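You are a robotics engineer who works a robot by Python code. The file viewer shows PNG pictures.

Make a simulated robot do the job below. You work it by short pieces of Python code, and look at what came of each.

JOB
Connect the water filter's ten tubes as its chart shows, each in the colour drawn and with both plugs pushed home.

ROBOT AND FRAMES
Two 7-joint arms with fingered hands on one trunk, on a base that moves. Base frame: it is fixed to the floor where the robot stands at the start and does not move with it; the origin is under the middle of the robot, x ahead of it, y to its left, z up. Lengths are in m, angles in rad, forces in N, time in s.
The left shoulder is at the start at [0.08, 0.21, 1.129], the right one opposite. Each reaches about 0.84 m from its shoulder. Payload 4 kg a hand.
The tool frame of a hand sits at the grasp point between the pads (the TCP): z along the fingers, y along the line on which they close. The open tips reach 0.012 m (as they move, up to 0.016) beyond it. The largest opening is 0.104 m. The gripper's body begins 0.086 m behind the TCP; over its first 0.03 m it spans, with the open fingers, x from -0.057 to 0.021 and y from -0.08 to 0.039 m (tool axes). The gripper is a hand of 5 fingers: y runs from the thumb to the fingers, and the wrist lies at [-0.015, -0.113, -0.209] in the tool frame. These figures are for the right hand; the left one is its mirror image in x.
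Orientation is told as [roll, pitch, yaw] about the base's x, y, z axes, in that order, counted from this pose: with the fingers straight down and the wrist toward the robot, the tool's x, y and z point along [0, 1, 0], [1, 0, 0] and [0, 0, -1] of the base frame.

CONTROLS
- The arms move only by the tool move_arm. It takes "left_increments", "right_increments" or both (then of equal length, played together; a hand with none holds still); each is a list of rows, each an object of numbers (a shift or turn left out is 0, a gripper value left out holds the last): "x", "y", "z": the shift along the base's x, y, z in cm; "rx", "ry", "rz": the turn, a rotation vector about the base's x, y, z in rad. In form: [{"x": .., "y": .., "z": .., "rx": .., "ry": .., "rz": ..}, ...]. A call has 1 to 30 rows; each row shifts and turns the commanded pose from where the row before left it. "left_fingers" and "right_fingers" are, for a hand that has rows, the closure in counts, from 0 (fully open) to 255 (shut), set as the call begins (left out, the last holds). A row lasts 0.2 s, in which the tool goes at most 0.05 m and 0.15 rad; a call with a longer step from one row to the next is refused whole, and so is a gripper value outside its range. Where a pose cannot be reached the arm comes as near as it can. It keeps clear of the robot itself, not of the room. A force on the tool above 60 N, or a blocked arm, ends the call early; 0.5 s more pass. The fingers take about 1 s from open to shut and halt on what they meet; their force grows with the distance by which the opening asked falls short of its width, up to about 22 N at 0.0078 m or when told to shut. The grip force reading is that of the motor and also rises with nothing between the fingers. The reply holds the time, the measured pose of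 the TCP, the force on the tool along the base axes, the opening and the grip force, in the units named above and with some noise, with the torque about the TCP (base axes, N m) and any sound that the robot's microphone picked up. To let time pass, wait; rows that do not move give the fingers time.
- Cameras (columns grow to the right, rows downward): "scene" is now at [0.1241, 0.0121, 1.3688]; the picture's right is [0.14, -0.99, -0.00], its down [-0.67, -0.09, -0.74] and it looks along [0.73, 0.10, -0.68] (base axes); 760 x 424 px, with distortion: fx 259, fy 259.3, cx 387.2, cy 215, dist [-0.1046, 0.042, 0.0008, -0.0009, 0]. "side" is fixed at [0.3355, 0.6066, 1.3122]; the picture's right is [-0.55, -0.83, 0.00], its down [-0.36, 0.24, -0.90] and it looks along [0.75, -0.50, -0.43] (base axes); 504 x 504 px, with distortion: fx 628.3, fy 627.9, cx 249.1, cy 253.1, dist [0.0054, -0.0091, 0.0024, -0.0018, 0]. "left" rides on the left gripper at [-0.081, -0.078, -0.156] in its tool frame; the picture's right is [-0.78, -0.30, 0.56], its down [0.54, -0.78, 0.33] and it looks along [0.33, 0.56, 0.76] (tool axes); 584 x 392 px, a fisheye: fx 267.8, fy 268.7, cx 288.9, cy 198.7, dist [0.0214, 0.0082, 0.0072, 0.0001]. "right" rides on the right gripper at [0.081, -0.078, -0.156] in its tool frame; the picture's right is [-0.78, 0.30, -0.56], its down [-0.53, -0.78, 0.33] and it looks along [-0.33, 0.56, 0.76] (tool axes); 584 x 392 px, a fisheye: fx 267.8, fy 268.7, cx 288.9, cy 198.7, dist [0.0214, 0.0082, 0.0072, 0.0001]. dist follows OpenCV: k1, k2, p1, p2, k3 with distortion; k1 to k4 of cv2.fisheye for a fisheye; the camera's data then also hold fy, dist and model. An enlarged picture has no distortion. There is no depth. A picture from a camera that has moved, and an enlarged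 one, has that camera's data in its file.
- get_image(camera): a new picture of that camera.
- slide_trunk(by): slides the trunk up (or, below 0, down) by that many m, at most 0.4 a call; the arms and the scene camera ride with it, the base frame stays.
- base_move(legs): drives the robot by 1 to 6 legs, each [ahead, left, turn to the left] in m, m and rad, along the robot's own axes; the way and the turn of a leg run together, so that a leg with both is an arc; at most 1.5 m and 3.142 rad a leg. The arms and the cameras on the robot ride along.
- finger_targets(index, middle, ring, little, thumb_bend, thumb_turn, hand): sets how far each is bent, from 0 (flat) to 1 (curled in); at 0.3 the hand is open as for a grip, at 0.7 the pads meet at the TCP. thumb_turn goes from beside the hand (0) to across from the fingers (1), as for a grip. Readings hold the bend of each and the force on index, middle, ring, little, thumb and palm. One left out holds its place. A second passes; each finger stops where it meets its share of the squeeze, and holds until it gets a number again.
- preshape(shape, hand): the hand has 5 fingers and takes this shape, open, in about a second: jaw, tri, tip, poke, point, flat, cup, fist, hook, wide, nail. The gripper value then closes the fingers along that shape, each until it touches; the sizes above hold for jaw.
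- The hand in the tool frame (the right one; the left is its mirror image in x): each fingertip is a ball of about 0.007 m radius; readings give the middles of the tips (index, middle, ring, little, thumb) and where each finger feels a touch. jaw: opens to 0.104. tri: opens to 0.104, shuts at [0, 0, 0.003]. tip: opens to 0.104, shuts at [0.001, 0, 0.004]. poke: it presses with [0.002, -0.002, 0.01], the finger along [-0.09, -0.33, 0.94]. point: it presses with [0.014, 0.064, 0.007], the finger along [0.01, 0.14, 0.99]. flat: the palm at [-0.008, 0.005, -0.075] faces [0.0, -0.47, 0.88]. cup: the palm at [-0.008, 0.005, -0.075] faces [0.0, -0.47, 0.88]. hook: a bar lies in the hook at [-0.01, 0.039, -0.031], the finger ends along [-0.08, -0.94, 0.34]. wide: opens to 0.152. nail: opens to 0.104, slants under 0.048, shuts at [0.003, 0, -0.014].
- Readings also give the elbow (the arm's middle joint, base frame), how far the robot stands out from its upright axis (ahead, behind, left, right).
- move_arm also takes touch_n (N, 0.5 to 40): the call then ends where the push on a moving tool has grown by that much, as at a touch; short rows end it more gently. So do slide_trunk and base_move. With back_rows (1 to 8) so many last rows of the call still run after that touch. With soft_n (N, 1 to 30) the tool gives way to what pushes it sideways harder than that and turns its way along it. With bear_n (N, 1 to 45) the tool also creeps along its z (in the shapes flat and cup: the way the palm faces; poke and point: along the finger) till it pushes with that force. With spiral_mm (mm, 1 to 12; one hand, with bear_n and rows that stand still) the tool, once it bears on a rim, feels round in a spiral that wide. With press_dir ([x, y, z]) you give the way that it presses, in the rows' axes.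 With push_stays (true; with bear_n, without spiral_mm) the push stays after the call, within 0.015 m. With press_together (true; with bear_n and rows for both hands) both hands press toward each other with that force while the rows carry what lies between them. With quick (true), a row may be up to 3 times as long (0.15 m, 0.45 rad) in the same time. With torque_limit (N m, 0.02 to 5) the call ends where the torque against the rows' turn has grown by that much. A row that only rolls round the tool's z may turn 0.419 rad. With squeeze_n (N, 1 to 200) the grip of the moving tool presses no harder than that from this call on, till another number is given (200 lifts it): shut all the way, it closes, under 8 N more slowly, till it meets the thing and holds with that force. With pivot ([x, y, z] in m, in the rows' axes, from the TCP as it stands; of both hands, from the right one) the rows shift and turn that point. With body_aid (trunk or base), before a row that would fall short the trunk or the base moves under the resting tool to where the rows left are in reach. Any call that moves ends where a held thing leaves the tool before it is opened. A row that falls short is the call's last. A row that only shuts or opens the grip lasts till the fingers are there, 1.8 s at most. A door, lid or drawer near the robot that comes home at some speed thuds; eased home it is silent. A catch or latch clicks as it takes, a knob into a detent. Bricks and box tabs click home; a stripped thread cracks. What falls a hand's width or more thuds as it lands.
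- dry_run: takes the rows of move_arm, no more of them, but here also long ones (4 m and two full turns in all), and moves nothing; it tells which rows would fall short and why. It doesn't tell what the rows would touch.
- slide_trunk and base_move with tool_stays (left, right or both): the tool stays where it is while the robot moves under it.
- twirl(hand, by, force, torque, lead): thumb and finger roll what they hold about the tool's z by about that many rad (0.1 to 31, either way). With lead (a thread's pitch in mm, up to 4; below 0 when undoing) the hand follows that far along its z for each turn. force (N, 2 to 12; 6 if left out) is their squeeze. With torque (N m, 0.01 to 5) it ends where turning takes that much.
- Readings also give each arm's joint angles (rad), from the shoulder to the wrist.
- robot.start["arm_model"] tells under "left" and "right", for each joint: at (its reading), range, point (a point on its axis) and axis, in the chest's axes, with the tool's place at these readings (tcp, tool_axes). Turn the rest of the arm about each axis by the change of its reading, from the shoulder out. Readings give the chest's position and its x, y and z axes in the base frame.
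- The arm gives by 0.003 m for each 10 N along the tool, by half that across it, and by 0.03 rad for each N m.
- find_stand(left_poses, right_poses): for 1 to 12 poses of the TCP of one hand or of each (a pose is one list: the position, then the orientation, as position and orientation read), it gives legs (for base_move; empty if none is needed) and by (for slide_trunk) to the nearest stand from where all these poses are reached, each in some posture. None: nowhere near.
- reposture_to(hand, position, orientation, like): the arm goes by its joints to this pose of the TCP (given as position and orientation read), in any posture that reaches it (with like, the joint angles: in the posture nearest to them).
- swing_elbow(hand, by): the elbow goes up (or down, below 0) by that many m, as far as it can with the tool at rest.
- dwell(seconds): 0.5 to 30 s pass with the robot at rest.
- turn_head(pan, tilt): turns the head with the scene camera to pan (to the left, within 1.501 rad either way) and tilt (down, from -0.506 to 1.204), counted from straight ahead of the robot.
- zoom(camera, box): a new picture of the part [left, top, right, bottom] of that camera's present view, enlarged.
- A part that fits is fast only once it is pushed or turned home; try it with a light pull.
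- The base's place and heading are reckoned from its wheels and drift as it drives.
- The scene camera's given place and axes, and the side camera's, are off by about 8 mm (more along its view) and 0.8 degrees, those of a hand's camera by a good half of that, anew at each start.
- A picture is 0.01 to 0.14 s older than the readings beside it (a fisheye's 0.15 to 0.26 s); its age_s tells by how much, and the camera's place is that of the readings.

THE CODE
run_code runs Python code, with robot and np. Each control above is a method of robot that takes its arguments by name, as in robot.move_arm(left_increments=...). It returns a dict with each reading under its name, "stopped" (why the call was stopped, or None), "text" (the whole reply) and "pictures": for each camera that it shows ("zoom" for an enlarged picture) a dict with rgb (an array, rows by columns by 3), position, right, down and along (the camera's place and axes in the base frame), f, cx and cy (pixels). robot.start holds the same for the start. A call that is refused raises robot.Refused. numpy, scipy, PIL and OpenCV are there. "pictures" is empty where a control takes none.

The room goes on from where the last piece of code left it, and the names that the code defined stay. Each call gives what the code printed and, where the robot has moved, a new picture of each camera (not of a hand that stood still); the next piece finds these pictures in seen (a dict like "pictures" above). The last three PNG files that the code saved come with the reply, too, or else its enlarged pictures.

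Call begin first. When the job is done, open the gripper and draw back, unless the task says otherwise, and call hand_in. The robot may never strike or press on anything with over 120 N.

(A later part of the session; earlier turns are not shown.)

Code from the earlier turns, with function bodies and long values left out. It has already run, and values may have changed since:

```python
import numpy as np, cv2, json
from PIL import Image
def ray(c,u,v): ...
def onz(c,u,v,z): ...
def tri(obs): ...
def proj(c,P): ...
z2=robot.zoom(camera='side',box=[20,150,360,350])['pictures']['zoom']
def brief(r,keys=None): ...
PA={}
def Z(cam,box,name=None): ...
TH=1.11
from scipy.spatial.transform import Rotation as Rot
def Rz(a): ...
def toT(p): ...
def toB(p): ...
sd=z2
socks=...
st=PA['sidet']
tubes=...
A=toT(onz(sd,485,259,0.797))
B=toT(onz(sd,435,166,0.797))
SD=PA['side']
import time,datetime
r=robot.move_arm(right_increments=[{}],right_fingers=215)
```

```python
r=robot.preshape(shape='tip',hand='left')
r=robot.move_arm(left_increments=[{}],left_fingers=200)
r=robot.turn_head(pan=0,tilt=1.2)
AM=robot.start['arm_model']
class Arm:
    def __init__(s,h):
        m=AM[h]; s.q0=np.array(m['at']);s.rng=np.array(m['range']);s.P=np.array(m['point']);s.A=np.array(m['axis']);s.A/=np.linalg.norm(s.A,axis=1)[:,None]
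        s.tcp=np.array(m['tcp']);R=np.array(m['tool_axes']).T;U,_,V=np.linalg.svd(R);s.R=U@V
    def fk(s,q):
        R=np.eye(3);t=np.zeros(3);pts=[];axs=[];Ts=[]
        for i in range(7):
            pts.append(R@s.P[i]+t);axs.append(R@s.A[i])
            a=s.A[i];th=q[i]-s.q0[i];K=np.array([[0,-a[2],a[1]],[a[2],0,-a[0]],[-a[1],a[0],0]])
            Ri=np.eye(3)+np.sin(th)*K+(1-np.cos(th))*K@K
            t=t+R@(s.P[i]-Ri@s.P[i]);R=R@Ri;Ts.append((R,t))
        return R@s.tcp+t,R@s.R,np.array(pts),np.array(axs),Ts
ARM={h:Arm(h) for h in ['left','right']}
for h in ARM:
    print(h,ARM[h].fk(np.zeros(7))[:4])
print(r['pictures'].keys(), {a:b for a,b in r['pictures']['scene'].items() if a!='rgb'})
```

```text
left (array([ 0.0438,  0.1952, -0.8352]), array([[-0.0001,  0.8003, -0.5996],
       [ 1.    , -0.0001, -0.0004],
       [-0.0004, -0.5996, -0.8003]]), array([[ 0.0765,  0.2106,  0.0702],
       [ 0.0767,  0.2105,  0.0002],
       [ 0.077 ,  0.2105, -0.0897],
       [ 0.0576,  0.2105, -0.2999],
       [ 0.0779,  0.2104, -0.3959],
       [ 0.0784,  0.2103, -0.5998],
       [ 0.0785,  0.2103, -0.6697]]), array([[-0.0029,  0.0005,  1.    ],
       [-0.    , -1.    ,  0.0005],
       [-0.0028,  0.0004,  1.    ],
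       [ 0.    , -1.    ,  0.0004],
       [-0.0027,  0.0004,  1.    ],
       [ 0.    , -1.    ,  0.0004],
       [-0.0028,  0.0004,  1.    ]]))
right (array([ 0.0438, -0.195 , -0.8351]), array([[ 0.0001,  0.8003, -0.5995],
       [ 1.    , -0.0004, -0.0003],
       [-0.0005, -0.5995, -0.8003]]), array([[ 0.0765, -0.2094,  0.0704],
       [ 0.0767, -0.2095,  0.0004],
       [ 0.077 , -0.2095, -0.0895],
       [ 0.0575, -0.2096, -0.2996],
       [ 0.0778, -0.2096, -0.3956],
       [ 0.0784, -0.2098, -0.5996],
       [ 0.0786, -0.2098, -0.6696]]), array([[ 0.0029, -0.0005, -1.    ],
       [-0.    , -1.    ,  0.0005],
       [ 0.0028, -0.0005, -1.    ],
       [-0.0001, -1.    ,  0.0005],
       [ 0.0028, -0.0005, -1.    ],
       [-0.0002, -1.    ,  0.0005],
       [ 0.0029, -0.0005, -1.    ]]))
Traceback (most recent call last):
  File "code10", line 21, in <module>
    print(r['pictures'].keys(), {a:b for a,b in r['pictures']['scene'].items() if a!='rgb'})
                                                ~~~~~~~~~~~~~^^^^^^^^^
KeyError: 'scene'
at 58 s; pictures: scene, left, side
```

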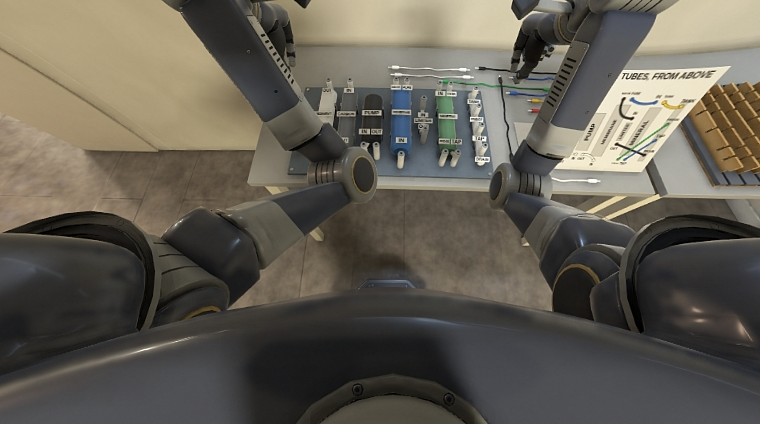

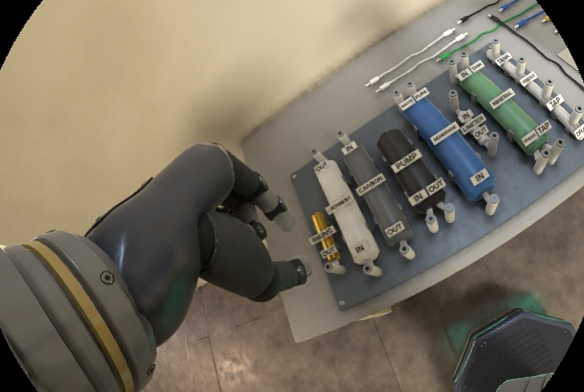

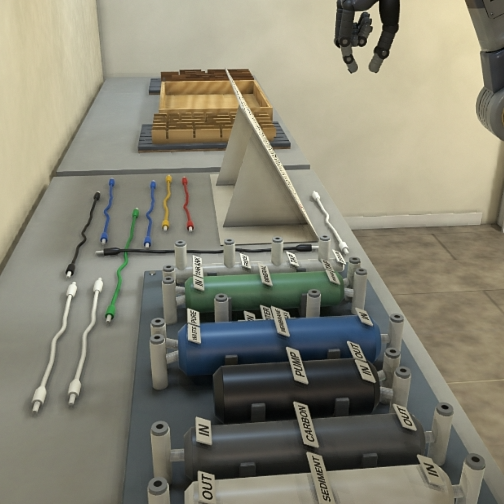

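```python
R0=np.array([[0,1,0],[1,0,0],[0,0,-1.]]).T
D=np.pi/180
def Rx(a): return Rot.from_rotvec([a,0,0]).as_matrix()
def Ry(a): return Rot.from_rotvec([0,a,0]).as_matrix()
def ORI(roll,pitch,yaw): return Rz(yaw*D)@Ry(pitch*D)@Rx(roll*D)@R0
def rpy2R(o): return Rot.from_euler('xyz',o).as_matrix()@R0
def R2rpy(R): return Rot.from_matrix(R@R0.T).as_euler('xyz')
def rv(R):
    return Rot.from_matrix(R).as_rotvec()
def ik(h,p,R,q,it=60,mar=0.03):
    a=ARM[h];q=np.array(q,float)
    lo=a.rng[:,0]+mar;hi=a.rng[:,1]-mar
    for i in range(it):
        pp,RR,pts,axs,_=a.fk(q)
        e=np.r_[p-pp,0.25*rv(R@RR.T)]
        if np.linalg.norm(e)<2e-4: return q,True
        J=np.vstack([np.cross(axs,pp-pts).T,0.25*axs.T])
        dq=J.T@np.linalg.solve(J@J.T+1e-4*np.eye(6),e)
        blk=((q<=lo+1e-6)&(dq<0))|((q>=hi-1e-6)&(dq>0))
        if blk.any():
            J[:,blk]=0;dq=J.T@np.linalg.solve(J@J.T+1e-4*np.eye(6),e)
        m=np.abs(dq).max()
        if m>0.5:dq*=0.5/m
        q=np.clip(q+dq,lo,hi)
    return q,False
rng=np.random.default_rng(0)
def ikall(h,p,R,n=25):
    a=ARM[h];out=[]
    for i in range(n):
        q=a.rng[:,0]+(a.rng[:,1]-a.rng[:,0])*rng.uniform(0.1,0.9,7)
        q,ok=ik(h,p,R,q)
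        if ok: out.append(q)
    return out
def test(h,pW,R,stand):
    out=ikall(h,np.array(pW)-np.array(stand),R)
    print(h,pW,len(out))
    L=[]
    for q in out:
        pts=ARM[h].fk(q)[2]+stand
        mar=np.minimum(q-ARM[h].rng[:,0],ARM[h].rng[:,1]-q).min()
        L.append((mar,q,pts[3],pts[5]))
    L.sort(key=lambda x:-x[0])
    for m,q,e,w in L[:4]: print('   ',round(m,2),q.round(2),'elb',e.round(2),'wr',w.round(2))
t=time.time()
stand=np.array([0.12,-0.75,1.2])
test('right',[0.83,-0.99,0.8],ORI(-45,0,0),stand)
test('left',[0.83,-0.71,0.8],ORI(45,0,0),stand)
test('right',[0.72,-0.53,0.9],ORI(45,0,-20),stand)
test('right',[0.43,-0.52,0.9],ORI(45,0,-20),stand)
test('left',[0.43,-0.52,0.9],ORI(-45,0,20),stand)
print(time.time()-t)
```

```text
right [0.83, -0.99, 0.8] 17
    0.33 [-0.27  0.97  0.36  0.36 -1.3  -0.87  0.37] elb [ 0.42 -0.89  1.02] wr [ 0.72 -0.85  0.96]
    0.33 [-0.38  1.21  2.03  0.36  0.06  0.66 -2.55] elb [ 0.45 -0.84  1.1 ] wr [ 0.72 -0.85  0.96]
    0.33 [-0.04  1.03 -0.93  0.36 -0.24 -1.01  0.55] elb [ 0.45 -0.96  1.04] wr [ 0.72 -0.85  0.96]
    0.33 [-0.39  1.08  1.3   0.36 -2.21 -0.72  0.41] elb [ 0.43 -0.84  1.06] wr [ 0.72 -0.85  0.96]
left [0.83, -0.71, 0.8] 0
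right [0.72, -0.53, 0.9] 16
    0.95 [-0.42  0.82 -0.65  0.99 -0.12 -0.88  1.76] elb [ 0.39 -0.89  0.99] wr [ 0.56 -0.64  1.04]
    0.95 [-0.76  0.75  0.08  0.99 -0.39 -0.81  1.43] elb [ 0.33 -0.83  0.97] wr [ 0.56 -0.64  1.04]
    0.95 [-0.77  0.75  0.09  0.99 -0.39 -0.81  1.42] elb [ 0.33 -0.83  0.97] wr [ 0.56 -0.64  1.04]
    0.95 [-0.59  0.76 -0.27  0.99 -0.26 -0.85  1.58] elb [ 0.36 -0.86  0.97] wr [ 0.56 -0.64  1.04]
right [0.43, -0.52, 0.9] 20
    0.56 [-0.81  0.35 -0.69  1.66 -0.62 -1.45  2.06] elb [ 0.27 -0.9   0.91] wr [ 0.27 -0.63  1.04]
    0.53 [ 0.87 -0.62 -1.83  1.66 -1.08 -0.94  1.59] elb [ 0.07 -0.84  0.95] wr [ 0.27 -0.63  1.04]
    0.51 [-0.64  0.42 -0.93  1.66 -0.54 -1.5   2.14] elb [ 0.3  -0.91  0.92] wr [ 0.27 -0.63  1.04]
    0.34 [-0.8   0.35 -0.69  1.66  2.52  1.45 -1.08] elb [ 0.27 -0.9   0.91] wr [ 0.27 -0.63  1.04]
left [0.43, -0.52, 0.9] 18
    0.31 [ 0.04 -0.58  0.69  2.26  1.17 -1.22 -0.  ] elb [ 0.02 -0.56  0.96] wr [ 0.27 -0.41  1.04]
    0.31 [-0.37 -0.84  0.83  2.26  1.27 -0.88  0.14] elb [-0.02 -0.47  1.01] wr [ 0.27 -0.41  1.04]
    0.31 [-0.14 -0.67  0.77  2.26  1.21 -1.09  0.05] elb [-0.   -0.53  0.97] wr [ 0.27 -0.41  1.04]
    0.25 [ 1.38 -0.41 -0.24  2.26  0.9  -1.76 -0.31] elb [ 0.17 -0.67  0.93] wr [ 0.27 -0.41  1.04]
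3.7128641605377197
at 58 s; pictures: none, as the robot has not moved
```

```python
class G: pass
g=G(); g.r=r; g.th=TH; g.t=np.zeros(3)   # W = Rz(-th) B + t
def B2W(p): return Rz(-g.th)@np.array(p,float)+g.t
def W2B(p): return Rz(g.th)@(np.array(p,float)-g.t)
def upd(r):
    if 'left_position' in r: g.r=r
    return r
def pose(h,r=None):
    r=r or g.r
    return B2W(r[h+'_position']),Rz(-g.th)@rpy2R(r[h+'_orientation'])
def chest(r=None):
    r=r or g.r
    C=np.array(r['chest axes']).T;U,_,V=np.linalg.svd(C)
    return B2W(r['chest position']),Rz(-g.th)@U@V
def qof(h): return np.array(g.r[h+'_joint angles'])
def mkrows(p0,Ra,p1,Rb,step=0.04,rstep=0.12,n=None):
    dp=np.array(p1)-p0;w=rv(Rb@Ra.T)
    if n is None: n=max(1,int(np.ceil(max(np.linalg.norm(dp)/step,np.linalg.norm(w)/rstep))))
    dpb=Rz(g.th)@dp/n*100;wb=Rz(g.th)@w/n
    return [dict(x=float(dpb[0]),y=float(dpb[1]),z=float(dpb[2]),rx=float(wb[0]),ry=float(wb[1]),rz=float(wb[2])) for _ in range(n)]
def st(hs=('left','right')):
    if isinstance(hs,str): hs=[hs]
    for h in hs:
        p,R=pose(h);F=Rz(-g.th)@np.array(g.r[h+'_wrist_force'])
        print(h[0].upper(),p.round(4),(R2rpy(R)/D).round(1),'F',F.round(1),'gap',g.r[h+'_finger_gap'],'grip',g.r[h+'_grip_force'],'q',qof(h).round(2),'elb',B2W(g.r[h+'_elbow']).round(2))
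    if g.r.get('stopped'): print('STOPPED',g.r['stopped'])
CAMT={'right':np.array([0.081,-0.078,-0.156]),'left':np.array([-0.081,-0.078,-0.156])}
c0,C0=chest();print(c0,R2rpy(C0@R0)/D)
st()
best=[]
for roll in [60,80,100]:
  for yaw in [30,50,70]:
    for pit in [-30,0,30]:
        R=ORI(roll,pit,yaw);p=c0+[0.38,-0.1,-0.05]
        cam=p+R@CAMT['right'];al=R@np.array([-0.33,0.56,0.76]);d=np.array([c0[0],c0[1],0.8])-cam;d/=np.linalg.norm(d)
        q,ok=ik('right',C0.T@(p-c0),C0.T@R,qof('right'))
        if ok: print(roll,pit,yaw,round(np.arccos(al@d)/D),q.round(2))
```

```text
[-0.1055 -0.6646  1.3079] [0.0286 0.1661 0.8642]
L [ 0.398  -0.4679  1.192 ] [0.1 0.2 0.9] F [ 0.4  0.2 -0.6] gap 0.0222 grip 0.0 q [-0.51  1.06  0.59  1.86 -0.57 -2.02 -0.46] elb [ 0.19 -0.58  1.15]
R [ 0.4287 -0.9107  1.1656] [0.1 0.  0.7] F [-0.4 -0.8  0. ] gap 0.0169 grip 0.0 q [ 0.16  0.89  0.03  1.77  0.1  -2.02 -0.11] elb [ 0.19 -0.9   1.1 ]
60 -30 30 70 [ 0.37  0.5   0.1   1.97  1.64 -1.74  0.18]
60 0 30 50 [ 0.64  0.79 -0.32  1.89  1.64 -1.83  0.69]
60 30 30 30 [ 0.73  1.11 -0.65  1.69  1.82 -1.88  1.06]
60 -30 50 59 [ 0.38  0.66 -0.03  1.67  1.84 -1.88  0.07]
60 0 50 41 [ 0.6   0.93 -0.45  1.61  1.86 -1.89  0.46]
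60 30 50 22 [ 0.67  1.28 -0.84  1.45  2.04 -1.91  0.74]
60 -30 70 49 [ 0.42  0.84 -0.31  1.37  2.08 -1.97 -0.08]
60 0 70 31 [ 0.56  1.12 -0.68  1.34  2.1  -1.96  0.2 ]
60 30 70 14 [ 0.57  1.47 -1.09  1.23  2.25 -1.98  0.39]
80 -30 30 70 [ 0.29  0.43  0.14  1.78  1.84 -1.72  0.17]
80 0 30 54 [ 0.58  0.58 -0.2   1.83  1.74 -1.77  0.71]
80 30 30 36 [ 0.78  0.85 -0.55  1.77  1.82 -1.81  1.19]
80 -30 50 59 [ 0.32  0.61 -0.05  1.49  2.02 -1.88  0.12]
80 0 50 43 [ 0.56  0.77 -0.39  1.53  1.97 -1.87  0.55]
80 30 50 27 [ 0.72  1.05 -0.75  1.48  2.06 -1.86  0.91]
80 -30 70 49 [ 0.39  0.82 -0.42  1.2   2.3  -1.98 -0.  ]
80 0 70 33 [ 0.55  1.   -0.68  1.25  2.24 -1.96  0.34]
80 30 70 17 [ 0.63  1.29 -1.03  1.22  2.33 -1.96  0.6 ]
100 -30 30 73 [ 0.18  0.36  0.17  1.62  2.05 -1.69  0.17]
100 0 30 61 [ 0.48  0.38 -0.1   1.79  1.86 -1.68  0.73]
100 30 30 47 [ 0.79  0.56 -0.45  1.87  1.79 -1.72  1.3 ]
100 -30 50 62 [ 0.25  0.55 -0.07  1.35  2.21 -1.86  0.19]
100 0 50 50 [ 0.52  0.59 -0.33  1.5   2.07 -1.81  0.66]
100 30 50 36 [ 0.76  0.79 -0.64  1.57  2.05 -1.8   1.11]
100 -30 70 54 [ 0.37  0.77 -0.56  1.1   2.54 -1.97  0.1 ]
100 0 70 41 [ 0.54  0.83 -0.67  1.22  2.36 -1.93  0.51]
100 30 70 27 [ 0.67  1.04 -0.9   1.28  2.32 -1.91  0.86]
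at 58 s; pictures: none, as the robot has not moved
```

```python
def mv(L=None,Rr=None,step=0.04,rstep=0.12,hold=0,**kw):
    # L, Rr: list of (p,R) waypoints in W
    rows={}
    for h,w in (('left',L),('right',Rr)):
        if w is None: continue
        if isinstance(w,tuple): w=[w]
        p,R=pose(h);rr=[]
        for p1,R1 in w:
            p1=p if p1 is None else np.array(p1,float);R1=R if R1 is None else R1
            rr+=mkrows(p,R,p1,R1,step,rstep);p,R=p1,R1
        rows[h]=rr
    n=max(len(v) for v in rows.values())+hold
    for h in rows: rows[h]+=[{}]*(n-len(rows[h]))
    for i in range(0,n,30):
        r=upd(robot.move_arm(**{h+'_increments':rows[h][i:i+30] for h in rows},**kw))
        if r['stopped']: print('STOP:',r['stopped']);break
    return r
r=mv(Rr=(c0+[0.40,-0.1,-0.03],ORI(70,20,45)))
st();print(r['text'][-600:])
```

```text
L [ 0.398  -0.4683  1.1921] [0.1 0.2 0.9] F [0.6 0.5 0.4] gap 0.0222 grip 0.0 q [-0.51  1.06  0.59  1.86 -0.57 -2.02 -0.46] elb [ 0.19 -0.58  1.15]
R [ 0.293  -0.7648  1.2802] [70.3 20.1 45. ] F [ 0.3 -0.2  0.6] gap 0.0169 grip 0.2 q [ 0.73  1.14 -0.74  1.5   2.05 -1.79  0.77] elb [ 0.17 -1.06  1.17]
5, 0.0142, 0.004], [-0.0089, -0.004, -0.0469], [-0.0256, -0.0069, -0.0554], [-0.036, -0.0081, -0.0615], [-0.0007, -0.0158, 0.0029]]
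right_joint angles: [0.733, 1.145, -0.735, 1.496, 2.047, -1.787, 0.768]
right_elbow: [1.0234, -0.3222, 1.1713]
right joints allow a turn about the tool's z of: [1.222, -1.745]
trunk travel left (down, up): [-0.683, 0.157]
robot x, y, heading: [0.5434, -0.3942, 1.128]
stands out: [0.555, 0.27, 0.297, 0.471]
chest position: [0.5484, -0.3905, 1.3091]
chest axes: [[0.4311, 0.9023, -0.0029], [-0.9023, 0.4311, 0.0007], [0.0019, 0.0023, 1.0]]
head pan, tilt: [0.0, 1.201]
at 62 s; pictures: scene, right, side
```

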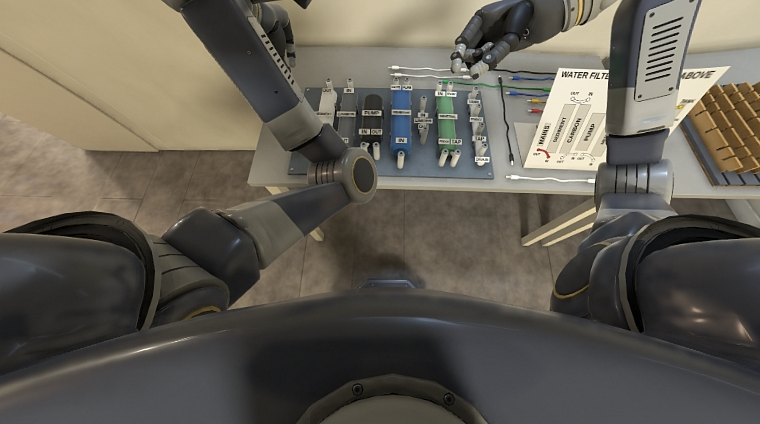

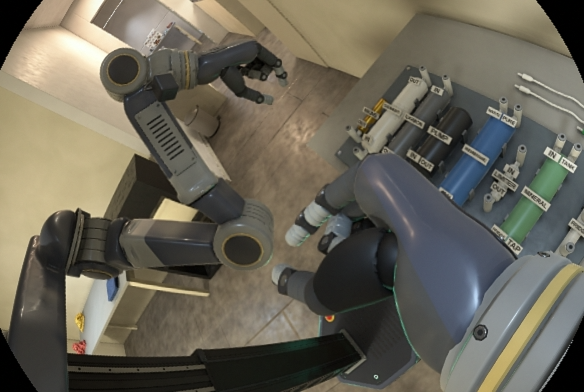

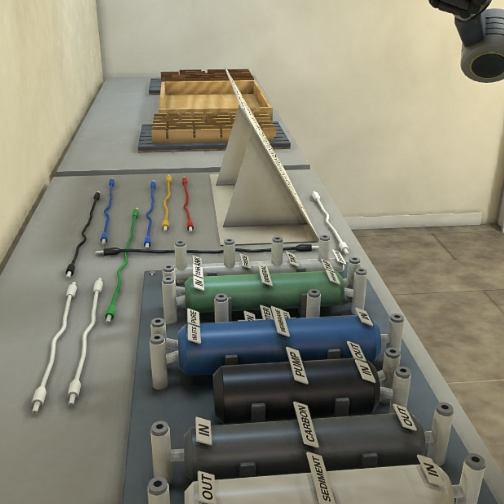

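```python
def camW(c):
    d=dict(c);M=Rz(-g.th)
    d['position']=B2W(c['position'])
    for k in ['right','down','along']: d[k]=M@np.array(c[k])
    return d
def onplane(c,u,v,ax,val):
    o,d=ray(c,u,v);return o+d*(val-o[ax])/d[ax]
c=camW(seen['right'])
for uv in [(366,358),(345,328),(200,350),(200,372),(70,355),(70,368),(355,378)]:
    print(uv,[onplane(c,*uv,1,y).round(3) for y in (-0.72,-0.66,-0.60)])
print(c0)
Z('right',[150,250,450,392])
cs=camW(PA['s2'])
for uv in [(246,283),(660,291)]: print(onz(cs,*uv,0.79))
cs=camW(seen['scene'])
for uv in [(320,242),(524,246),(543,246)]: print('leg',onz(cs,*uv,0.0))
```

```text
(366, 358) [array([-0.369, -0.72 , -0.208]), array([-0.662, -0.66 , -0.87 ]), array([-0.955, -0.6  , -1.532])]
(345, 328) [array([ 0.083, -0.72 ,  0.807]), array([-0.027, -0.66 ,  0.555]), array([-0.137, -0.6  ,  0.303])]
(200, 350) [array([ 0.066, -0.72 ,  1.212]), array([-0.051, -0.66 ,  1.124]), array([-0.167, -0.6  ,  1.036])]
(200, 372) [array([-0.014, -0.72 ,  1.168]), array([-0.164, -0.66 ,  1.062]), array([-0.313, -0.6  ,  0.956])]
(70, 355) [array([ 0.047, -0.72 ,  1.377]), array([-0.078, -0.66 ,  1.356]), array([-0.203, -0.6  ,  1.335])]
(70, 368) [array([ 0.011, -0.72 ,  1.372]), array([-0.128, -0.66 ,  1.349]), array([-0.267, -0.6  ,  1.326])]
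(355, 378) [array([-1.102, -0.72 , -1.318]), array([-1.692, -0.66 , -2.429]), array([-2.281, -0.6  , -3.541])]
[-0.1055 -0.6646  1.3079]
[ 0.3675 -0.204   0.79  ]
[ 0.3522 -1.538   0.79  ]
leg [ 0.3845 -0.2487 -0.    ]
leg [ 0.3742 -1.4995  0.    ]
leg [ 0.3747 -1.6234  0.    ]
at 62 s; pictures: 048_zoom.png
```

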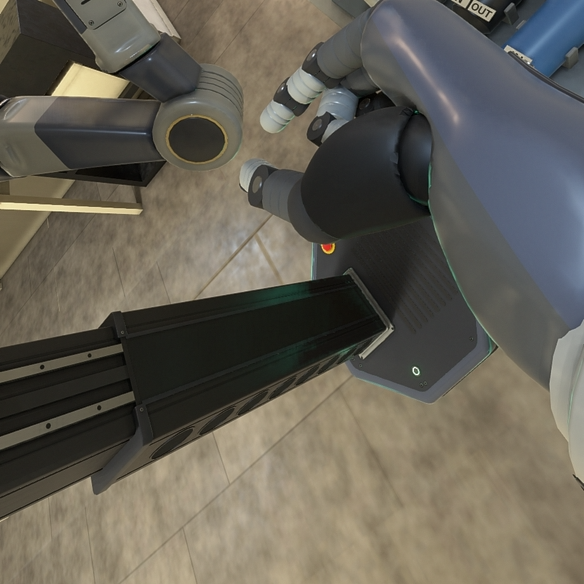

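```python
print({a:b for a,b in PA['chartl'].items() if a!='rgb'});print({a:b for a,b in PA['l1'].items() if a!='rgb'})
r=mv(L=(c0+[0.42,0.17,-0.13],ORI(-40,0,20)),Rr=(c0+[0.42,-0.17,-0.13],ORI(40,0,-20)))
st()
r=upd(robot.base_move(legs=[[0,-0.04,-0.014],[0.24,0,0]]));brief(r);st()
r=upd(robot.turn_head(pan=0,tilt=1.0))
```

```text
{'position': array([ 1.1862, -0.2279,  1.3478]), 'right': array([ 0.5666, -0.6087, -0.5553]), 'down': array([-0.822 , -0.4634, -0.3309]), 'along': array([-0.056 ,  0.644 , -0.7629]), 'f': 226.6, 'cx': 97.8, 'cy': 485.8, 'age_s': 0.193}
{'position': array([ 1.1862, -0.2279,  1.3478]), 'right': array([ 0.5666, -0.6087, -0.5553]), 'down': array([-0.822 , -0.4634, -0.3309]), 'along': array([-0.056 ,  0.644 , -0.7629]), 'f': 267.8, 'cx': 288.9, 'cy': 198.7, 'fy': 268.7, 'dist': array([0.0214, 0.0082, 0.0072, 0.0001]), 'model': 'fisheye', 'age_s': 0.193}
L [ 0.3132 -0.4957  1.1762] [-39.8   0.   19.8] F [-0.  -0.6 -0.6] gap 0.0222 grip 0.0 q [-0.82  1.23  1.3   2.34 -0.48 -2.02 -0.42] elb [ 0.15 -0.67  1.2 ]
R [ 0.3127 -0.8343  1.1788] [ 40.    0.2 -19.8] F [-0.2 -1.   0. ] gap 0.017 grip 0.0 q [ 1.25  0.86 -1.03  2.36  0.96 -1.54  1.24] elb [ 0.03 -1.09  1.11]
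  time_s 67.6
  stopped None
  left_position [0.733, 0.2583, 1.1759]
  left_orientation [-0.695, 0.002, 1.445]
  left_wrist_force [-0.7, -0.5, -0.6]
  right_position [1.0342, 0.1056, 1.177]
  right_orientation [0.697, 0.005, 0.756]
  right_wrist_force [0.5, 0.8, -0.5]
  robot x, y, heading [0.6883, -0.1967, 1.114]
  stands out [0.466, 0.27, 0.317, 0.503]
  chest position [0.6916, -0.1922, 1.308]
L [ 0.5573 -0.5417  1.1759] [-39.8   0.1  19.2] F [-0.8  0.4 -0.6] gap 0.0222 grip 0.1 q [-0.82  1.23  1.3   2.34 -0.48 -2.02 -0.42] elb [ 0.38 -0.71  1.2 ]
R [ 0.5545 -0.8794  1.177 ] [ 39.9   0.3 -20.3] F [ 0.9 -0.1 -0.5] gap 0.017 grip 0.1 q [ 1.25  0.86 -1.03  2.36  0.96 -1.54  1.23] elb [ 0.27 -1.13  1.1 ]
at 69 s; pictures: scene, right, left, side
```

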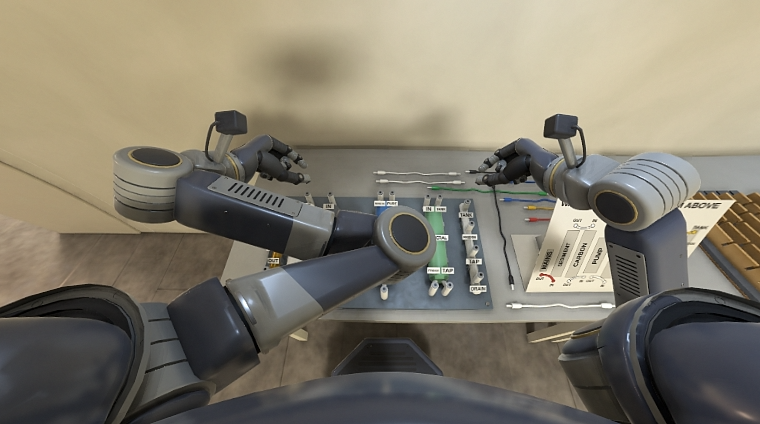

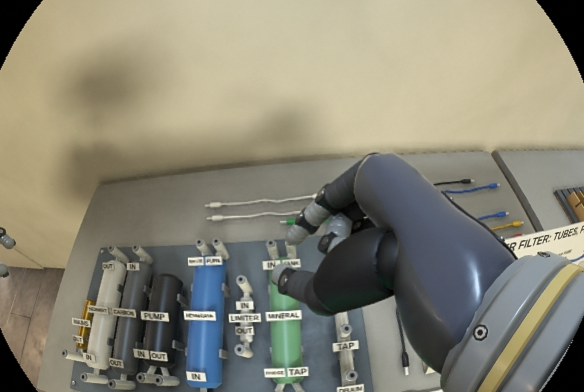

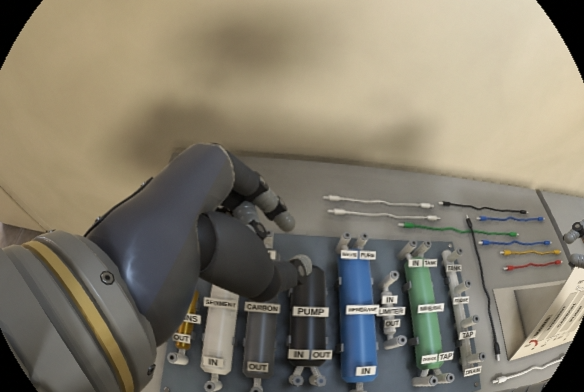

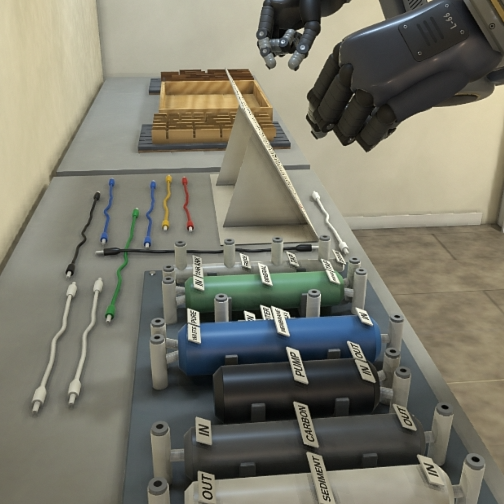

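```python
def repost(h,p,R,like):
    r=upd(robot.reposture_to(hand=h,position=[float(x) for x in W2B(p)],orientation=[float(x) for x in R2rpy(Rz(g.th)@R)],like=[float(x) for x in like]))
    if r['stopped']: print('STOP',r['stopped'])
    return r
c0,C0=chest()
def jpath(h,qa,qb,n=8):
    c0,C0=chest()
    for s in np.linspace(0,1,n):
        p,R,pts,_,_=ARM[h].fk(qa+(qb-qa)*s);print((c0+C0@p).round(2),(c0+C0@pts[3]).round(2),(c0+C0@pts[5]).round(2))
jpath('left',qof('left'),qof('right'))
p,R=pose('left')
r=repost('left',p,R,qof('right'));st();print(r['text'][:200])
```

```text
[ 0.55 -0.54  1.18] [ 0.39 -0.71  1.2 ] [ 0.4  -0.44  1.33]
[ 0.59 -0.46  1.28] [ 0.44 -0.65  1.18] [ 0.38 -0.42  1.37]
[ 0.6  -0.43  1.36] [ 0.46 -0.57  1.16] [ 0.36 -0.42  1.41]
[ 0.59 -0.44  1.41] [ 0.46 -0.48  1.15] [ 0.35 -0.43  1.42]
[ 0.6  -0.47  1.4 ] [ 0.44 -0.41  1.13] [ 0.36 -0.44  1.42]
[ 0.6  -0.49  1.35] [ 0.39 -0.34  1.12] [ 0.37 -0.45  1.4 ]
[ 0.59 -0.51  1.26] [ 0.33 -0.3   1.11] [ 0.38 -0.44  1.37]
[ 0.55 -0.53  1.18] [ 0.26 -0.28  1.11] [ 0.39 -0.43  1.33]
Traceback (most recent call last):
  File "code16", line 13, in <module>
    r=repost('left',p,R,qof('right'));st();print(r['text'][:200])
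  File "code16", line 3, in repost
    r=upd(robot.reposture_to(hand=h,position=[float(x) for x in W2B(p)],orientation=[float(x) for x in R2rpy(Rz(g.th)@R)],like=[float(x) for x in like]))
          ~~~~~~~~~~~~~~~~~~^^^^^^^^^^^^^^^^^^^^^^^^^^^^^^^^^^^^^^^^^^^^^^^^^^^^^^^^^^^^^^^^^^^^^^^^^^^^^^^^^^^^^^^^^^^^^^^^^^^^^^^^^^^^^^^^^^^^^^^^^^^^
Refused: it found no way there; nothing moved
at 69 s; pictures: scene, side
```

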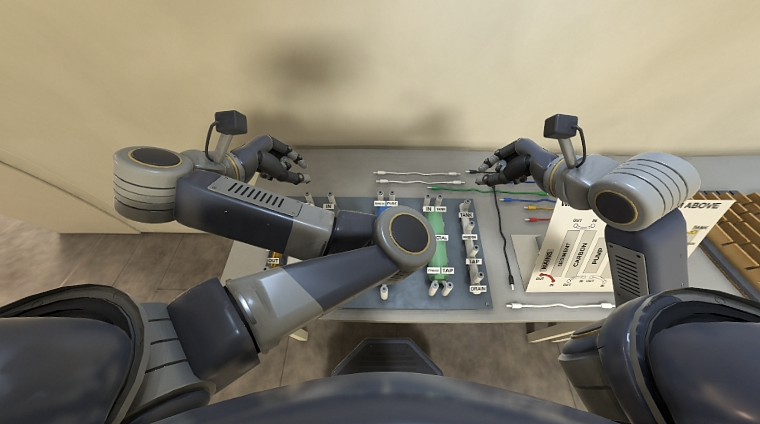

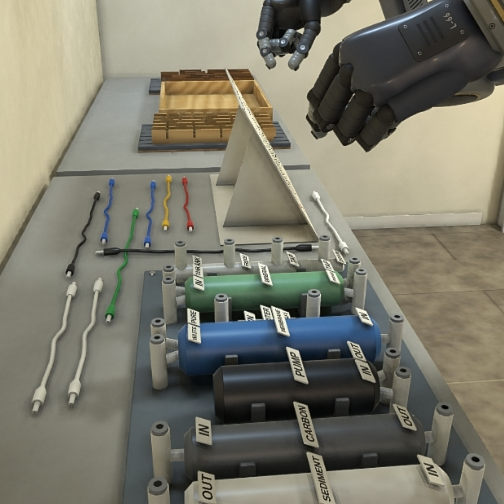

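```python
def fkW(h,q):
    c0,C0=chest();p,R,pts,_,_=ARM[h].fk(q);return c0+C0@p,C0@R
qa=qof('left');qb=qof('right')
qm=(qa+qb)/2;qm[5]=-1.85
p,R=fkW('left',qm);r=repost('left',p,R,qm);st('left')
p,R=fkW('left',qb);r=repost('left',p,R,qb);st()
```

```text
Traceback (most recent call last):
  File "code17", line 6, in <module>
    p,R=fkW('left',qm);r=repost('left',p,R,qm);st('left')
                         ~~~~~~^^^^^^^^^^^^^^^
  File "code16", line 3, in repost
    r=upd(robot.reposture_to(hand=h,position=[float(x) for x in W2B(p)],orientation=[float(x) for x in R2rpy(Rz(g.th)@R)],like=[float(x) for x in like]))
          ~~~~~~~~~~~~~~~~~~^^^^^^^^^^^^^^^^^^^^^^^^^^^^^^^^^^^^^^^^^^^^^^^^^^^^^^^^^^^^^^^^^^^^^^^^^^^^^^^^^^^^^^^^^^^^^^^^^^^^^^^^^^^^^^^^^^^^^^^^^^^^
Refused: it found no way there; nothing moved
at 69 s; pictures: scene, side
```

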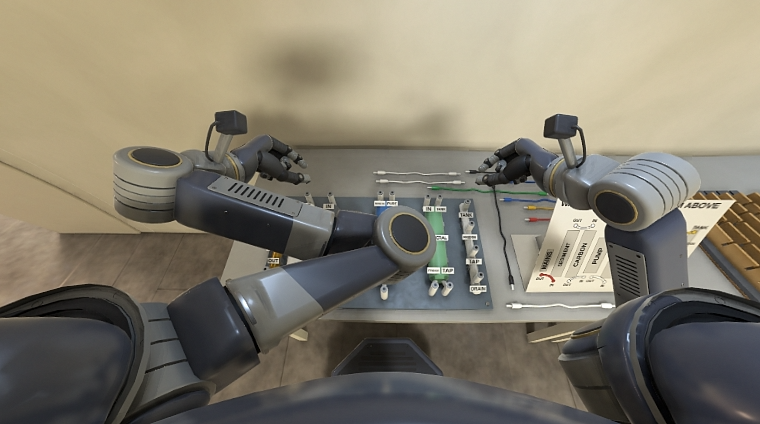

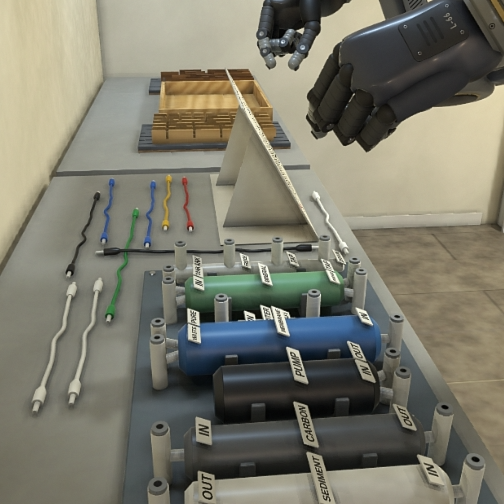

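```python
r=mv(L=([0.70,-0.50,1.17],ORI(-30,-30,0)));st('left')
p,R=pose('left');c0,C0=chest()
q,ok=ik('left',C0.T@(p-c0),C0.T@R,np.array([0.7,0.7,-0.8,1.8,0.6,-1.1,1.0]));print(q,ok)
jpath('left',qof('left'),q)
try:
    r=repost('left',p,R,q)
except robot.Refused as e: print(e)
st()
```

```text
L [ 0.6997 -0.4988  1.1681] [-29.9 -29.9  -0.2] F [-0.5 -0.6  0. ] gap 0.0222 grip 0.0 q [-0.58  1.15  1.42  1.86  0.09 -1.72 -0.88] elb [ 0.43 -0.66  1.18]
[ 1.0347  0.6967 -0.8956  1.8533  0.9796 -0.9801  0.2166] True
[ 0.7  -0.5   1.17] [ 0.43 -0.66  1.18] [ 0.51 -0.38  1.26]
[ 0.72 -0.43  1.25] [ 0.45 -0.6   1.16] [ 0.5  -0.35  1.32]
[ 0.72 -0.4   1.32] [ 0.46 -0.54  1.14] [ 0.49 -0.34  1.37]
[ 0.72 -0.4   1.36] [ 0.44 -0.48  1.12] [ 0.49 -0.35  1.39]
[ 0.73 -0.42  1.35] [ 0.42 -0.42  1.1 ] [ 0.5  -0.36  1.39]
[ 0.73 -0.44  1.31] [ 0.38 -0.38  1.09] [ 0.51 -0.37  1.36]
[ 0.72 -0.47  1.24] [ 0.34 -0.35  1.08] [ 0.52 -0.38  1.32]
[ 0.7  -0.5   1.17] [ 0.29 -0.33  1.07] [ 0.52 -0.38  1.26]
L [ 0.6992 -0.4986  1.1677] [-29.6 -29.6  -0.5] F [-0.   0.3  0.6] gap 0.0222 grip 0.1 q [ 1.23  1.75 -1.87  1.86 -0.09 -0.14  2.27] elb [ 0.29 -0.21  1.36]
R [ 0.5536 -0.8783  1.179 ] [ 39.9   0.2 -20.3] F [-0.8  0.3  0.1] gap 0.017 grip 0.0 q [ 1.25  0.88 -1.01  2.35  0.97 -1.54  1.24] elb [ 0.27 -1.13  1.1 ]
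at 77 s; pictures: scene, left, side
```

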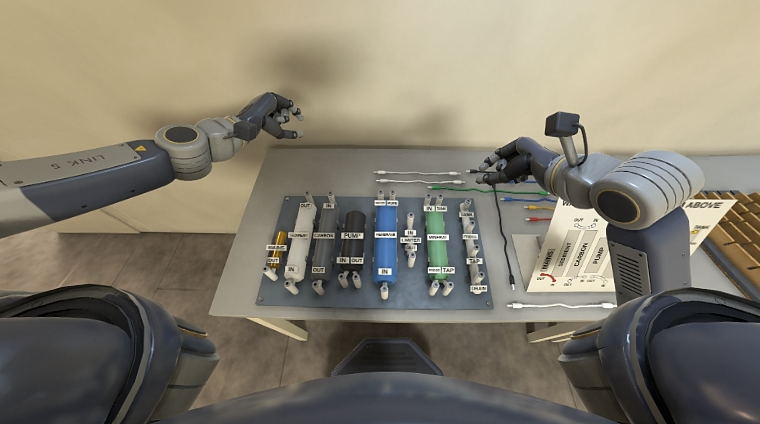

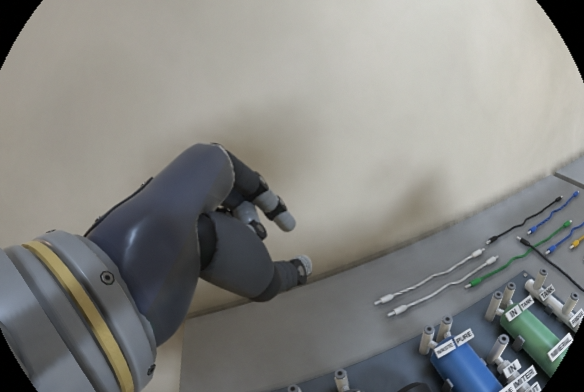

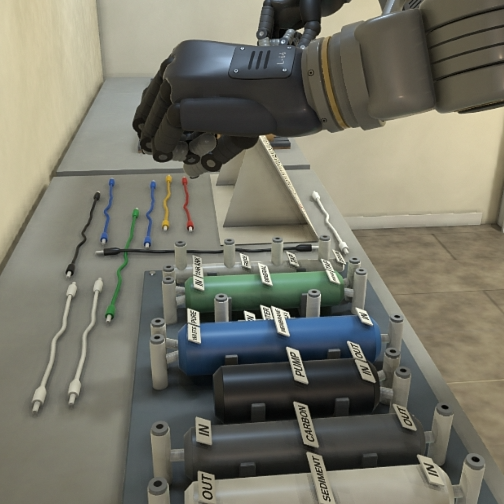

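```python
SOCK={'mainO':[0.46,-0.385],'sedI':[0.42,-0.455],'carO':[0.428,-0.522],'pumI':[0.448,-0.587],'pumO':[0.448,-0.625],'memI':[0.416,-0.698],
'sedO':[0.718,-0.453],'carI':[0.718,-0.527],'memW':[0.722,-0.686],'memP':[0.722,-0.723],'minI':[0.707,-0.833],'minK':[0.707,-0.871],
'TANK':[0.687,-0.953],'FRIDGE':[0.608,-0.952],'TAP':[0.53,-0.951],'DRAIN':[0.452,-0.95],'limI':[0.637,-0.775],'limO':[0.509,-0.774],'minF':[0.427,-0.83],'minT':[0.427,-0.866]}
SOCK={k:np.array(v+[0.885]) for k,v in SOCK.items()}
def holes(img,rpx):
    # dark round blobs ringed by lighter grey
    gr=cv2.GaussianBlur(img.astype(np.float32).mean(2),(0,0),max(0.6,rpx*0.12))
    dog=cv2.GaussianBlur(gr,(0,0),rpx*1.3)-cv2.GaussianBlur(gr,(0,0),rpx*0.55)
    return gr,dog
def save(name,img): Image.fromarray(np.ascontiguousarray(img)).save(name+'.png')
zs=camW(Z('scene',[250,180,500,310]))
im=zs['rgb'].copy()
for k,p in SOCK.items():
    u,v=proj(zs,p)[0];cv2.circle(im,(int(u),int(v)),2,(255,0,0),-1)
save('a',im)
zs2=camW(Z('scene',[250,240,376,310]));save('b',zs2['rgb'])
print(zs2['f'],zs2['rgb'].shape)
```

```text
1488.1 (422, 760, 3)
at 77 s; pictures: a.png, b.png
```

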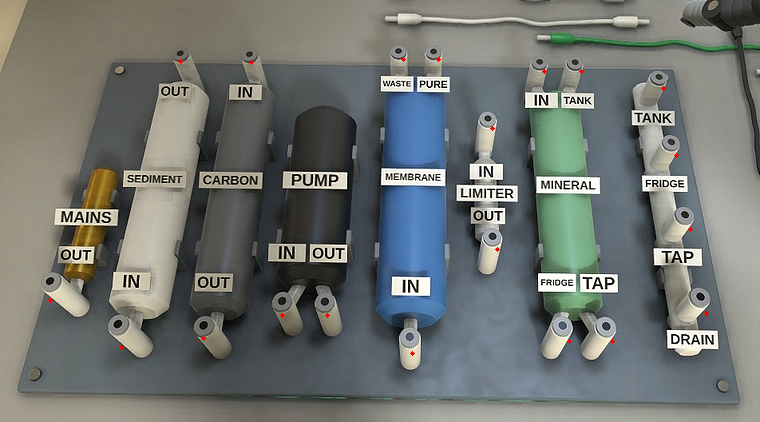

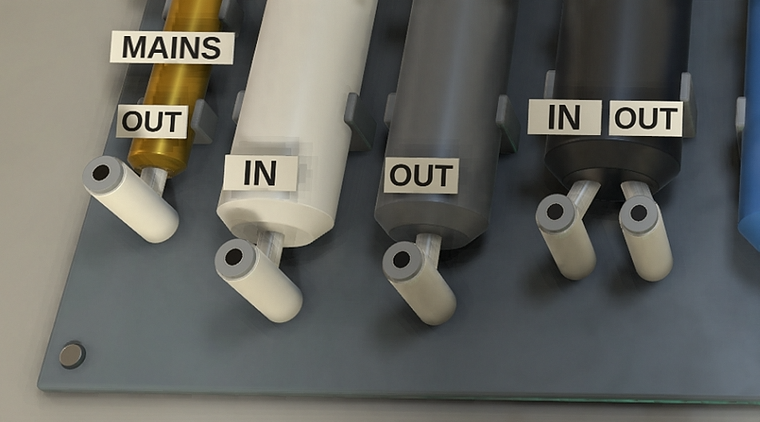

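```python
def rectify(c,P,half,res,e1=(0,-1,0),e2=(-1,0,0)):
    n=int(round(half/res));a=np.arange(-n,n+1)*res
    U,V=np.meshgrid(a,a);e1=np.array(e1,float);e2=np.array(e2,float)
    pts=np.array(P)+U.reshape(-1,1)*e1+V.reshape(-1,1)*e2
    uv=proj(c,pts).reshape(2*n+1,2*n+1,2).astype(np.float32)
    return cv2.remap(c['rgb'],uv[...,0],uv[...,1],cv2.INTER_LINEAR),uv,n
RES=0.0002
_a=np.arange(-30,31)*RES;_r=np.hypot(*np.meshgrid(_a,_a))
TPL=cv2.GaussianBlur((_r>0.0034).astype(np.float32),(0,0),2);MASK=(_r<=0.006).astype(np.float32)
def findhole(c,P,search=0.012):
    H,W=c['rgb'].shape[:2]
    if (np.array(P)-c['position'])@c['along']<0.05: return None
    u,v=proj(c,P)[0]
    if not(8<u<W-8 and 8<v<H-8): return None
    im,uv,n=rectify(c,P,search+0.0062,RES)
    gr=im.astype(np.float32).mean(2)
    sc=cv2.matchTemplate(gr,TPL,cv2.TM_CCOEFF_NORMED,mask=MASK);sc[~np.isfinite(sc)]=0;sc[sc>1.001]=0
    j,i=np.unravel_index(sc.argmax(),sc.shape);s=sc[j,i];j+=30;i+=30
    pa=gr[j-30:j+31,i-30:i+31];lo=np.median(pa[_r<0.002]);hi=np.median(pa[(_r>0.0045)&(_r<0.006)])
    if hi-lo<15: return None
    w=np.clip(((hi+lo)/2-pa)/(0.4*(hi-lo))+0.5,0,1)*(_r<0.005)
    U,V=np.meshgrid(_a,_a);du=(w*U).sum()/w.sum();dv=(w*V).sum()/w.sum();rad=np.sqrt(w.sum()*RES**2/np.pi)
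    Q=np.array(P)+((i-n)*RES+du)*np.array([0,-1,0])+((j-n)*RES+dv)*np.array([-1,0,0])
    uv=proj(c,Q)[0]
    m=0.006*c['f']/((Q-c['position'])@c['along'])
    if not(m<uv[0]<W-m and m<uv[1]<H-m): return None
    return Q,uv,float(s),rad
for k,p in SOCK.items():
    f=findhole(zs,p,0.018)
    if f: print(k,f[0],round(f[2],2),round(f[3]*1000,2)); SOCK[k]=f[0]
```

```text
mainO [ 0.4781 -0.3791  0.885 ] 0.98 3.53
sedI [ 0.44  -0.447  0.885] 0.51 3.42
carO [ 0.4395 -0.5201  0.885 ] 0.97 3.58
pumI [ 0.4612 -0.5846  0.885 ] 0.97 3.6
pumO [ 0.4607 -0.6217  0.885 ] 0.97 3.58
memI [ 0.4307 -0.6954  0.885 ] 0.96 3.51
sedO [ 0.7297 -0.4497  0.885 ] 0.97 3.62
carI [ 0.7289 -0.5229  0.885 ] 0.97 3.61
memW [ 0.734  -0.6801  0.885 ] 0.97 3.6
memP [ 0.7337 -0.7172  0.885 ] 0.98 3.61
minI [ 0.7207 -0.8283  0.885 ] 0.97 3.6
minK [ 0.7203 -0.8654  0.885 ] 0.98 3.61
TANK [ 0.7017 -0.9501  0.885 ] 0.97 3.63
FRIDGE [ 0.6233 -0.9492  0.885 ] 0.98 3.59
TAP [ 0.5452 -0.9483  0.885 ] 0.98 3.54
DRAIN [ 0.467  -0.9473  0.885 ] 0.98 3.53
limI [ 0.6498 -0.7709  0.885 ] 0.98 3.57
limO [ 0.5226 -0.7696  0.885 ] 0.97 3.57
minF [ 0.441  -0.8252  0.885 ] 0.97 3.51
minT [ 0.4406 -0.8622  0.885 ] 0.97 3.56
at 77 s; pictures: none, as the robot has not moved
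```

```python
SOCK['sedI']=findhole(zs,onz(zs,119,323,0.885),0.006)[0];print(SOCK['sedI'])
p,R=pose('left')
d=robot.dry_run(left_increments=mkrows(p,R,[0.55,-0.5,1.08],ORI(-30,0,10)))
print(d)
OBS=[]
def rawzoom(cam,box): return robot.zoom(camera=cam,box=[int(round(b)) for b in box])['pictures']['zoom']
SIZE={'scene':(760,424),'side':(504,504),'left':(584,392),'right':(584,392)}
def collect(cam,tag,names=None,search=0.012,bw=None):
    c=camW(robot.get_image(camera=cam)['pictures'][cam]);W,H=SIZE[cam]
    bw=bw or {'scene':127,'side':170,'left':130,'right':130}[cam];bh=bw*H/W if cam=='scene' else bw
    todo={}
    for k in (names or SOCK):
        P=SOCK[k]
        if (P-c['position'])@c['along']<0.08: continue
        u,v=proj(c,P)[0]
        if 10<u<W-10 and 10<v<H-10: todo[k]=(u,v)
    out=[]
    while todo:
        # greedy box
        best=None
        for k,(u,v) in todo.items():
            for k2,(u2,v2) in todo.items():
                x0=np.clip(u-14,0,W-bw);y0=np.clip(v2-14,0,H-bh)
                ins=[n for n,(a,b) in todo.items() if x0+9<=a<=x0+bw-9 and y0+9<=b<=y0+bh-9]
                if best is None or len(ins)>len(best[0]): best=(ins,x0,y0)
        ins,x0,y0=best
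        if not ins: break
        raw=rawzoom(cam,[x0,y0,x0+bw,y0+bh]);z=camW(raw)
        for k in ins:
            f=findhole(z,SOCK[k],search);todo.pop(k)
            if f and f[2]>0.9 and 0.003<f[3]<0.004:
                out.append(dict(cam=cam,tag=tag,name=k,uv=f[1],Q=f[0],c={a:b for a,b in raw.items() if a!='rgb'}))
    return out
o=collect('scene','s0');OBS+=o;print(len(o))
o=collect('right','r0');OBS+=o
for x in o: print(x['name'],(x['Q']-SOCK[x['name']])*1000)
save('a',np.zeros((8,8,3),np.uint8))
```

```text
[ 0.4402 -0.447   0.885 ]
{'stopped': None, 'text': 'every row is in reach\nleft fingertips at the last pose, as now bent (base frame): [[0.7, 0.287, 1.077], [0.662, 0.275, 1.117], [0.644, 0.277, 1.116], [0.631, 0.279, 1.115], [0.689, 0.252, 1.078]]', 'every row is in reach': '', 'left fingertips at the last pose, as now bent (base frame)': [[0.7, 0.287, 1.077], [0.662, 0.275, 1.117], [0.644, 0.277, 1.116], [0.631, 0.279, 1.115], [0.689, 0.252, 1.078]], 'pictures': {}}
20
minI [-12.0995  -2.2224   0.    ]
at 77 s; pictures: scene, side, a.png
```

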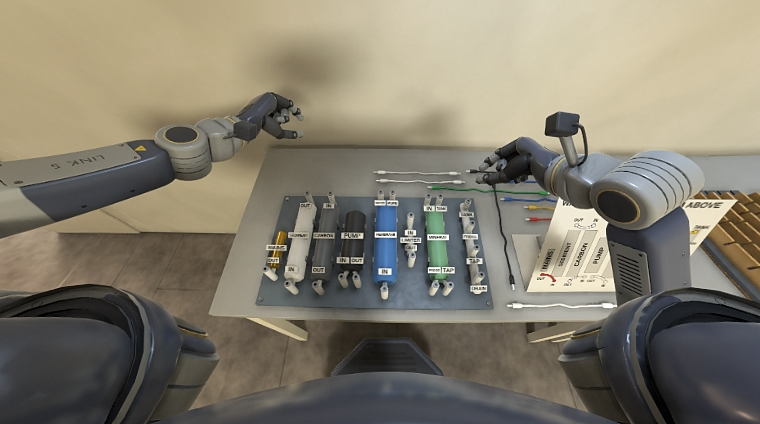

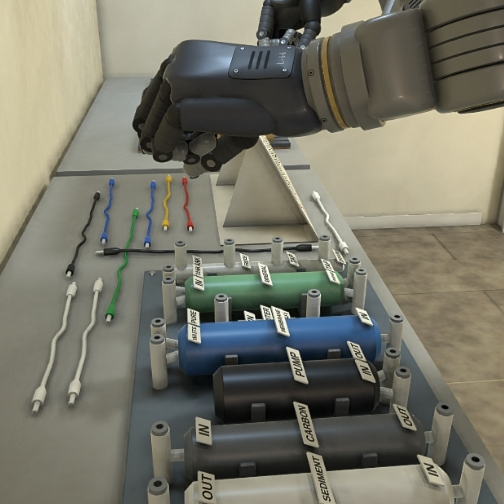

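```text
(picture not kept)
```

```python
for k in SOCK: SOCK[k]=SOCK[k]+[-0.011,-0.002,0]
def coll(cam,tag,**kw):
    global OBS
    o=collect(cam,tag,**kw);OBS+=o
    print(tag,len(o),(np.mean([x['Q']-SOCK[x['name']] for x in o],0)*1000).round(1) if o else '')
coll('right','r0',search=0.014)
coll('side','d0',search=0.016)
r=upd(robot.swing_elbow(hand='right',by=0.2));st('right')
for i,(p,o) in enumerate([([0.55,-0.80,1.10],(20,0,-10)),([0.52,-0.72,1.05],(30,10,-30)),([0.62,-0.75,1.05],(45,15,0)),([0.55,-0.85,1.08],(0,5,0))]):
    r=mv(Rr=(p,ORI(*o)),hold=2);st('right')
    coll('right','r%d'%(i+1),search=0.014)
save('a',np.zeros((8,8,3),np.uint8))
```

```text
r0 14 [-4.6  1.7  0. ]
d0 19 [-2.4 -4.2  0. ]
R [ 0.5534 -0.8782  1.1789] [ 39.7   0.3 -20.4] F [-0.4 -0.6 -0.2] gap 0.017 grip 0.1 q [ 1.51  1.57 -1.45  2.36  1.14 -0.89  1.62] elb [ 0.21 -1.21  1.31]
R [ 0.5477 -0.803   1.1002] [20.2 -0.2 -9.9] F [-0.1  0.4 -0.6] gap 0.017 grip 0.0 q [ 0.93  1.59 -1.7   2.29  0.8  -1.19  1.84] elb [ 0.38 -1.16  1.32]
r1 14 [-2.3  0.9  0. ]
R [ 0.5204 -0.7191  1.049 ] [ 29.8  10.  -30.1] F [-1.3  0.8 -0.3] gap 0.017 grip 0.1 q [ 0.52  1.29 -1.78  2.22  0.56 -1.57  2.48] elb [ 0.45 -1.07  1.23]
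r2 15 [-2.7  3.3  0. ]
R [ 0.6244 -0.7499  1.0498] [45.2 14.8  0.4] F [0.5 0.1 0.5] gap 0.017 grip 0.1 q [ 0.87  1.47 -1.86  1.77  1.39 -0.51  1.31] elb [ 0.39 -1.15  1.29]
r3 9 [-2.5  3.1  0. ]
R [ 0.5452 -0.8478  1.0807] [ 0.   4.9 -0.4] F [ 0.4 -0.2  0.3] gap 0.017 grip 0.0 q [ 0.87  1.76 -1.72  2.19  1.06 -1.24  1.48] elb [ 0.39 -1.15  1.37]
r4 14 [1.1 0.2 0. ]
at 86 s; pictures: scene, right, side, a.png
```

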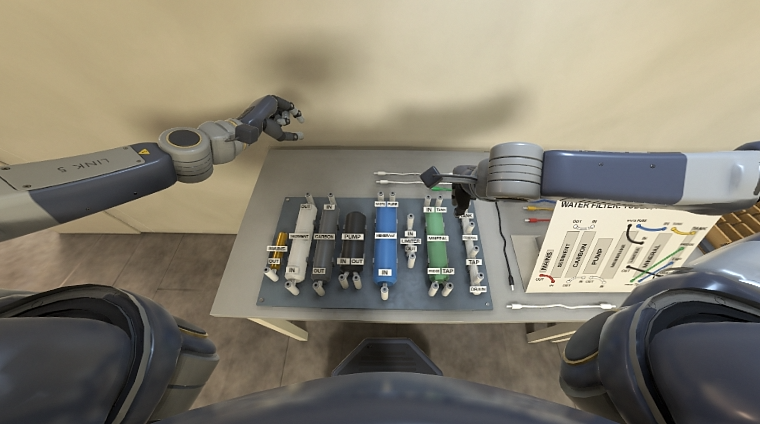

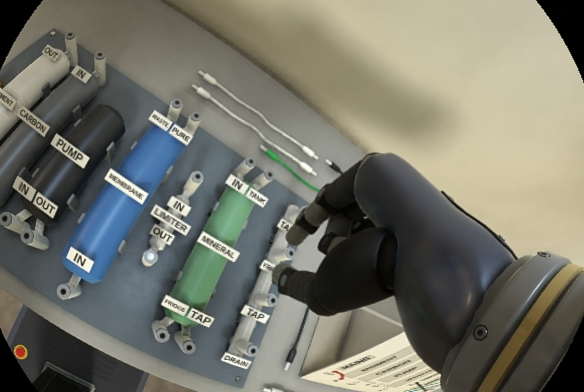

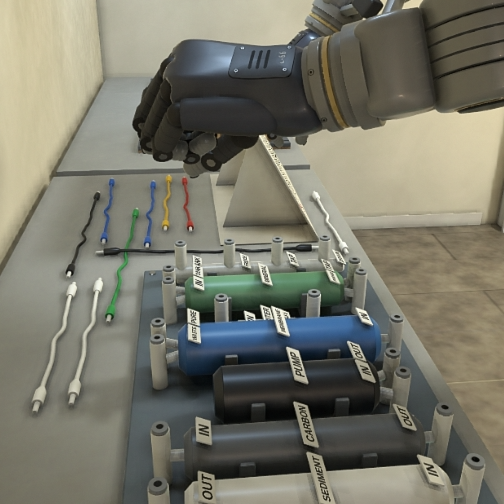

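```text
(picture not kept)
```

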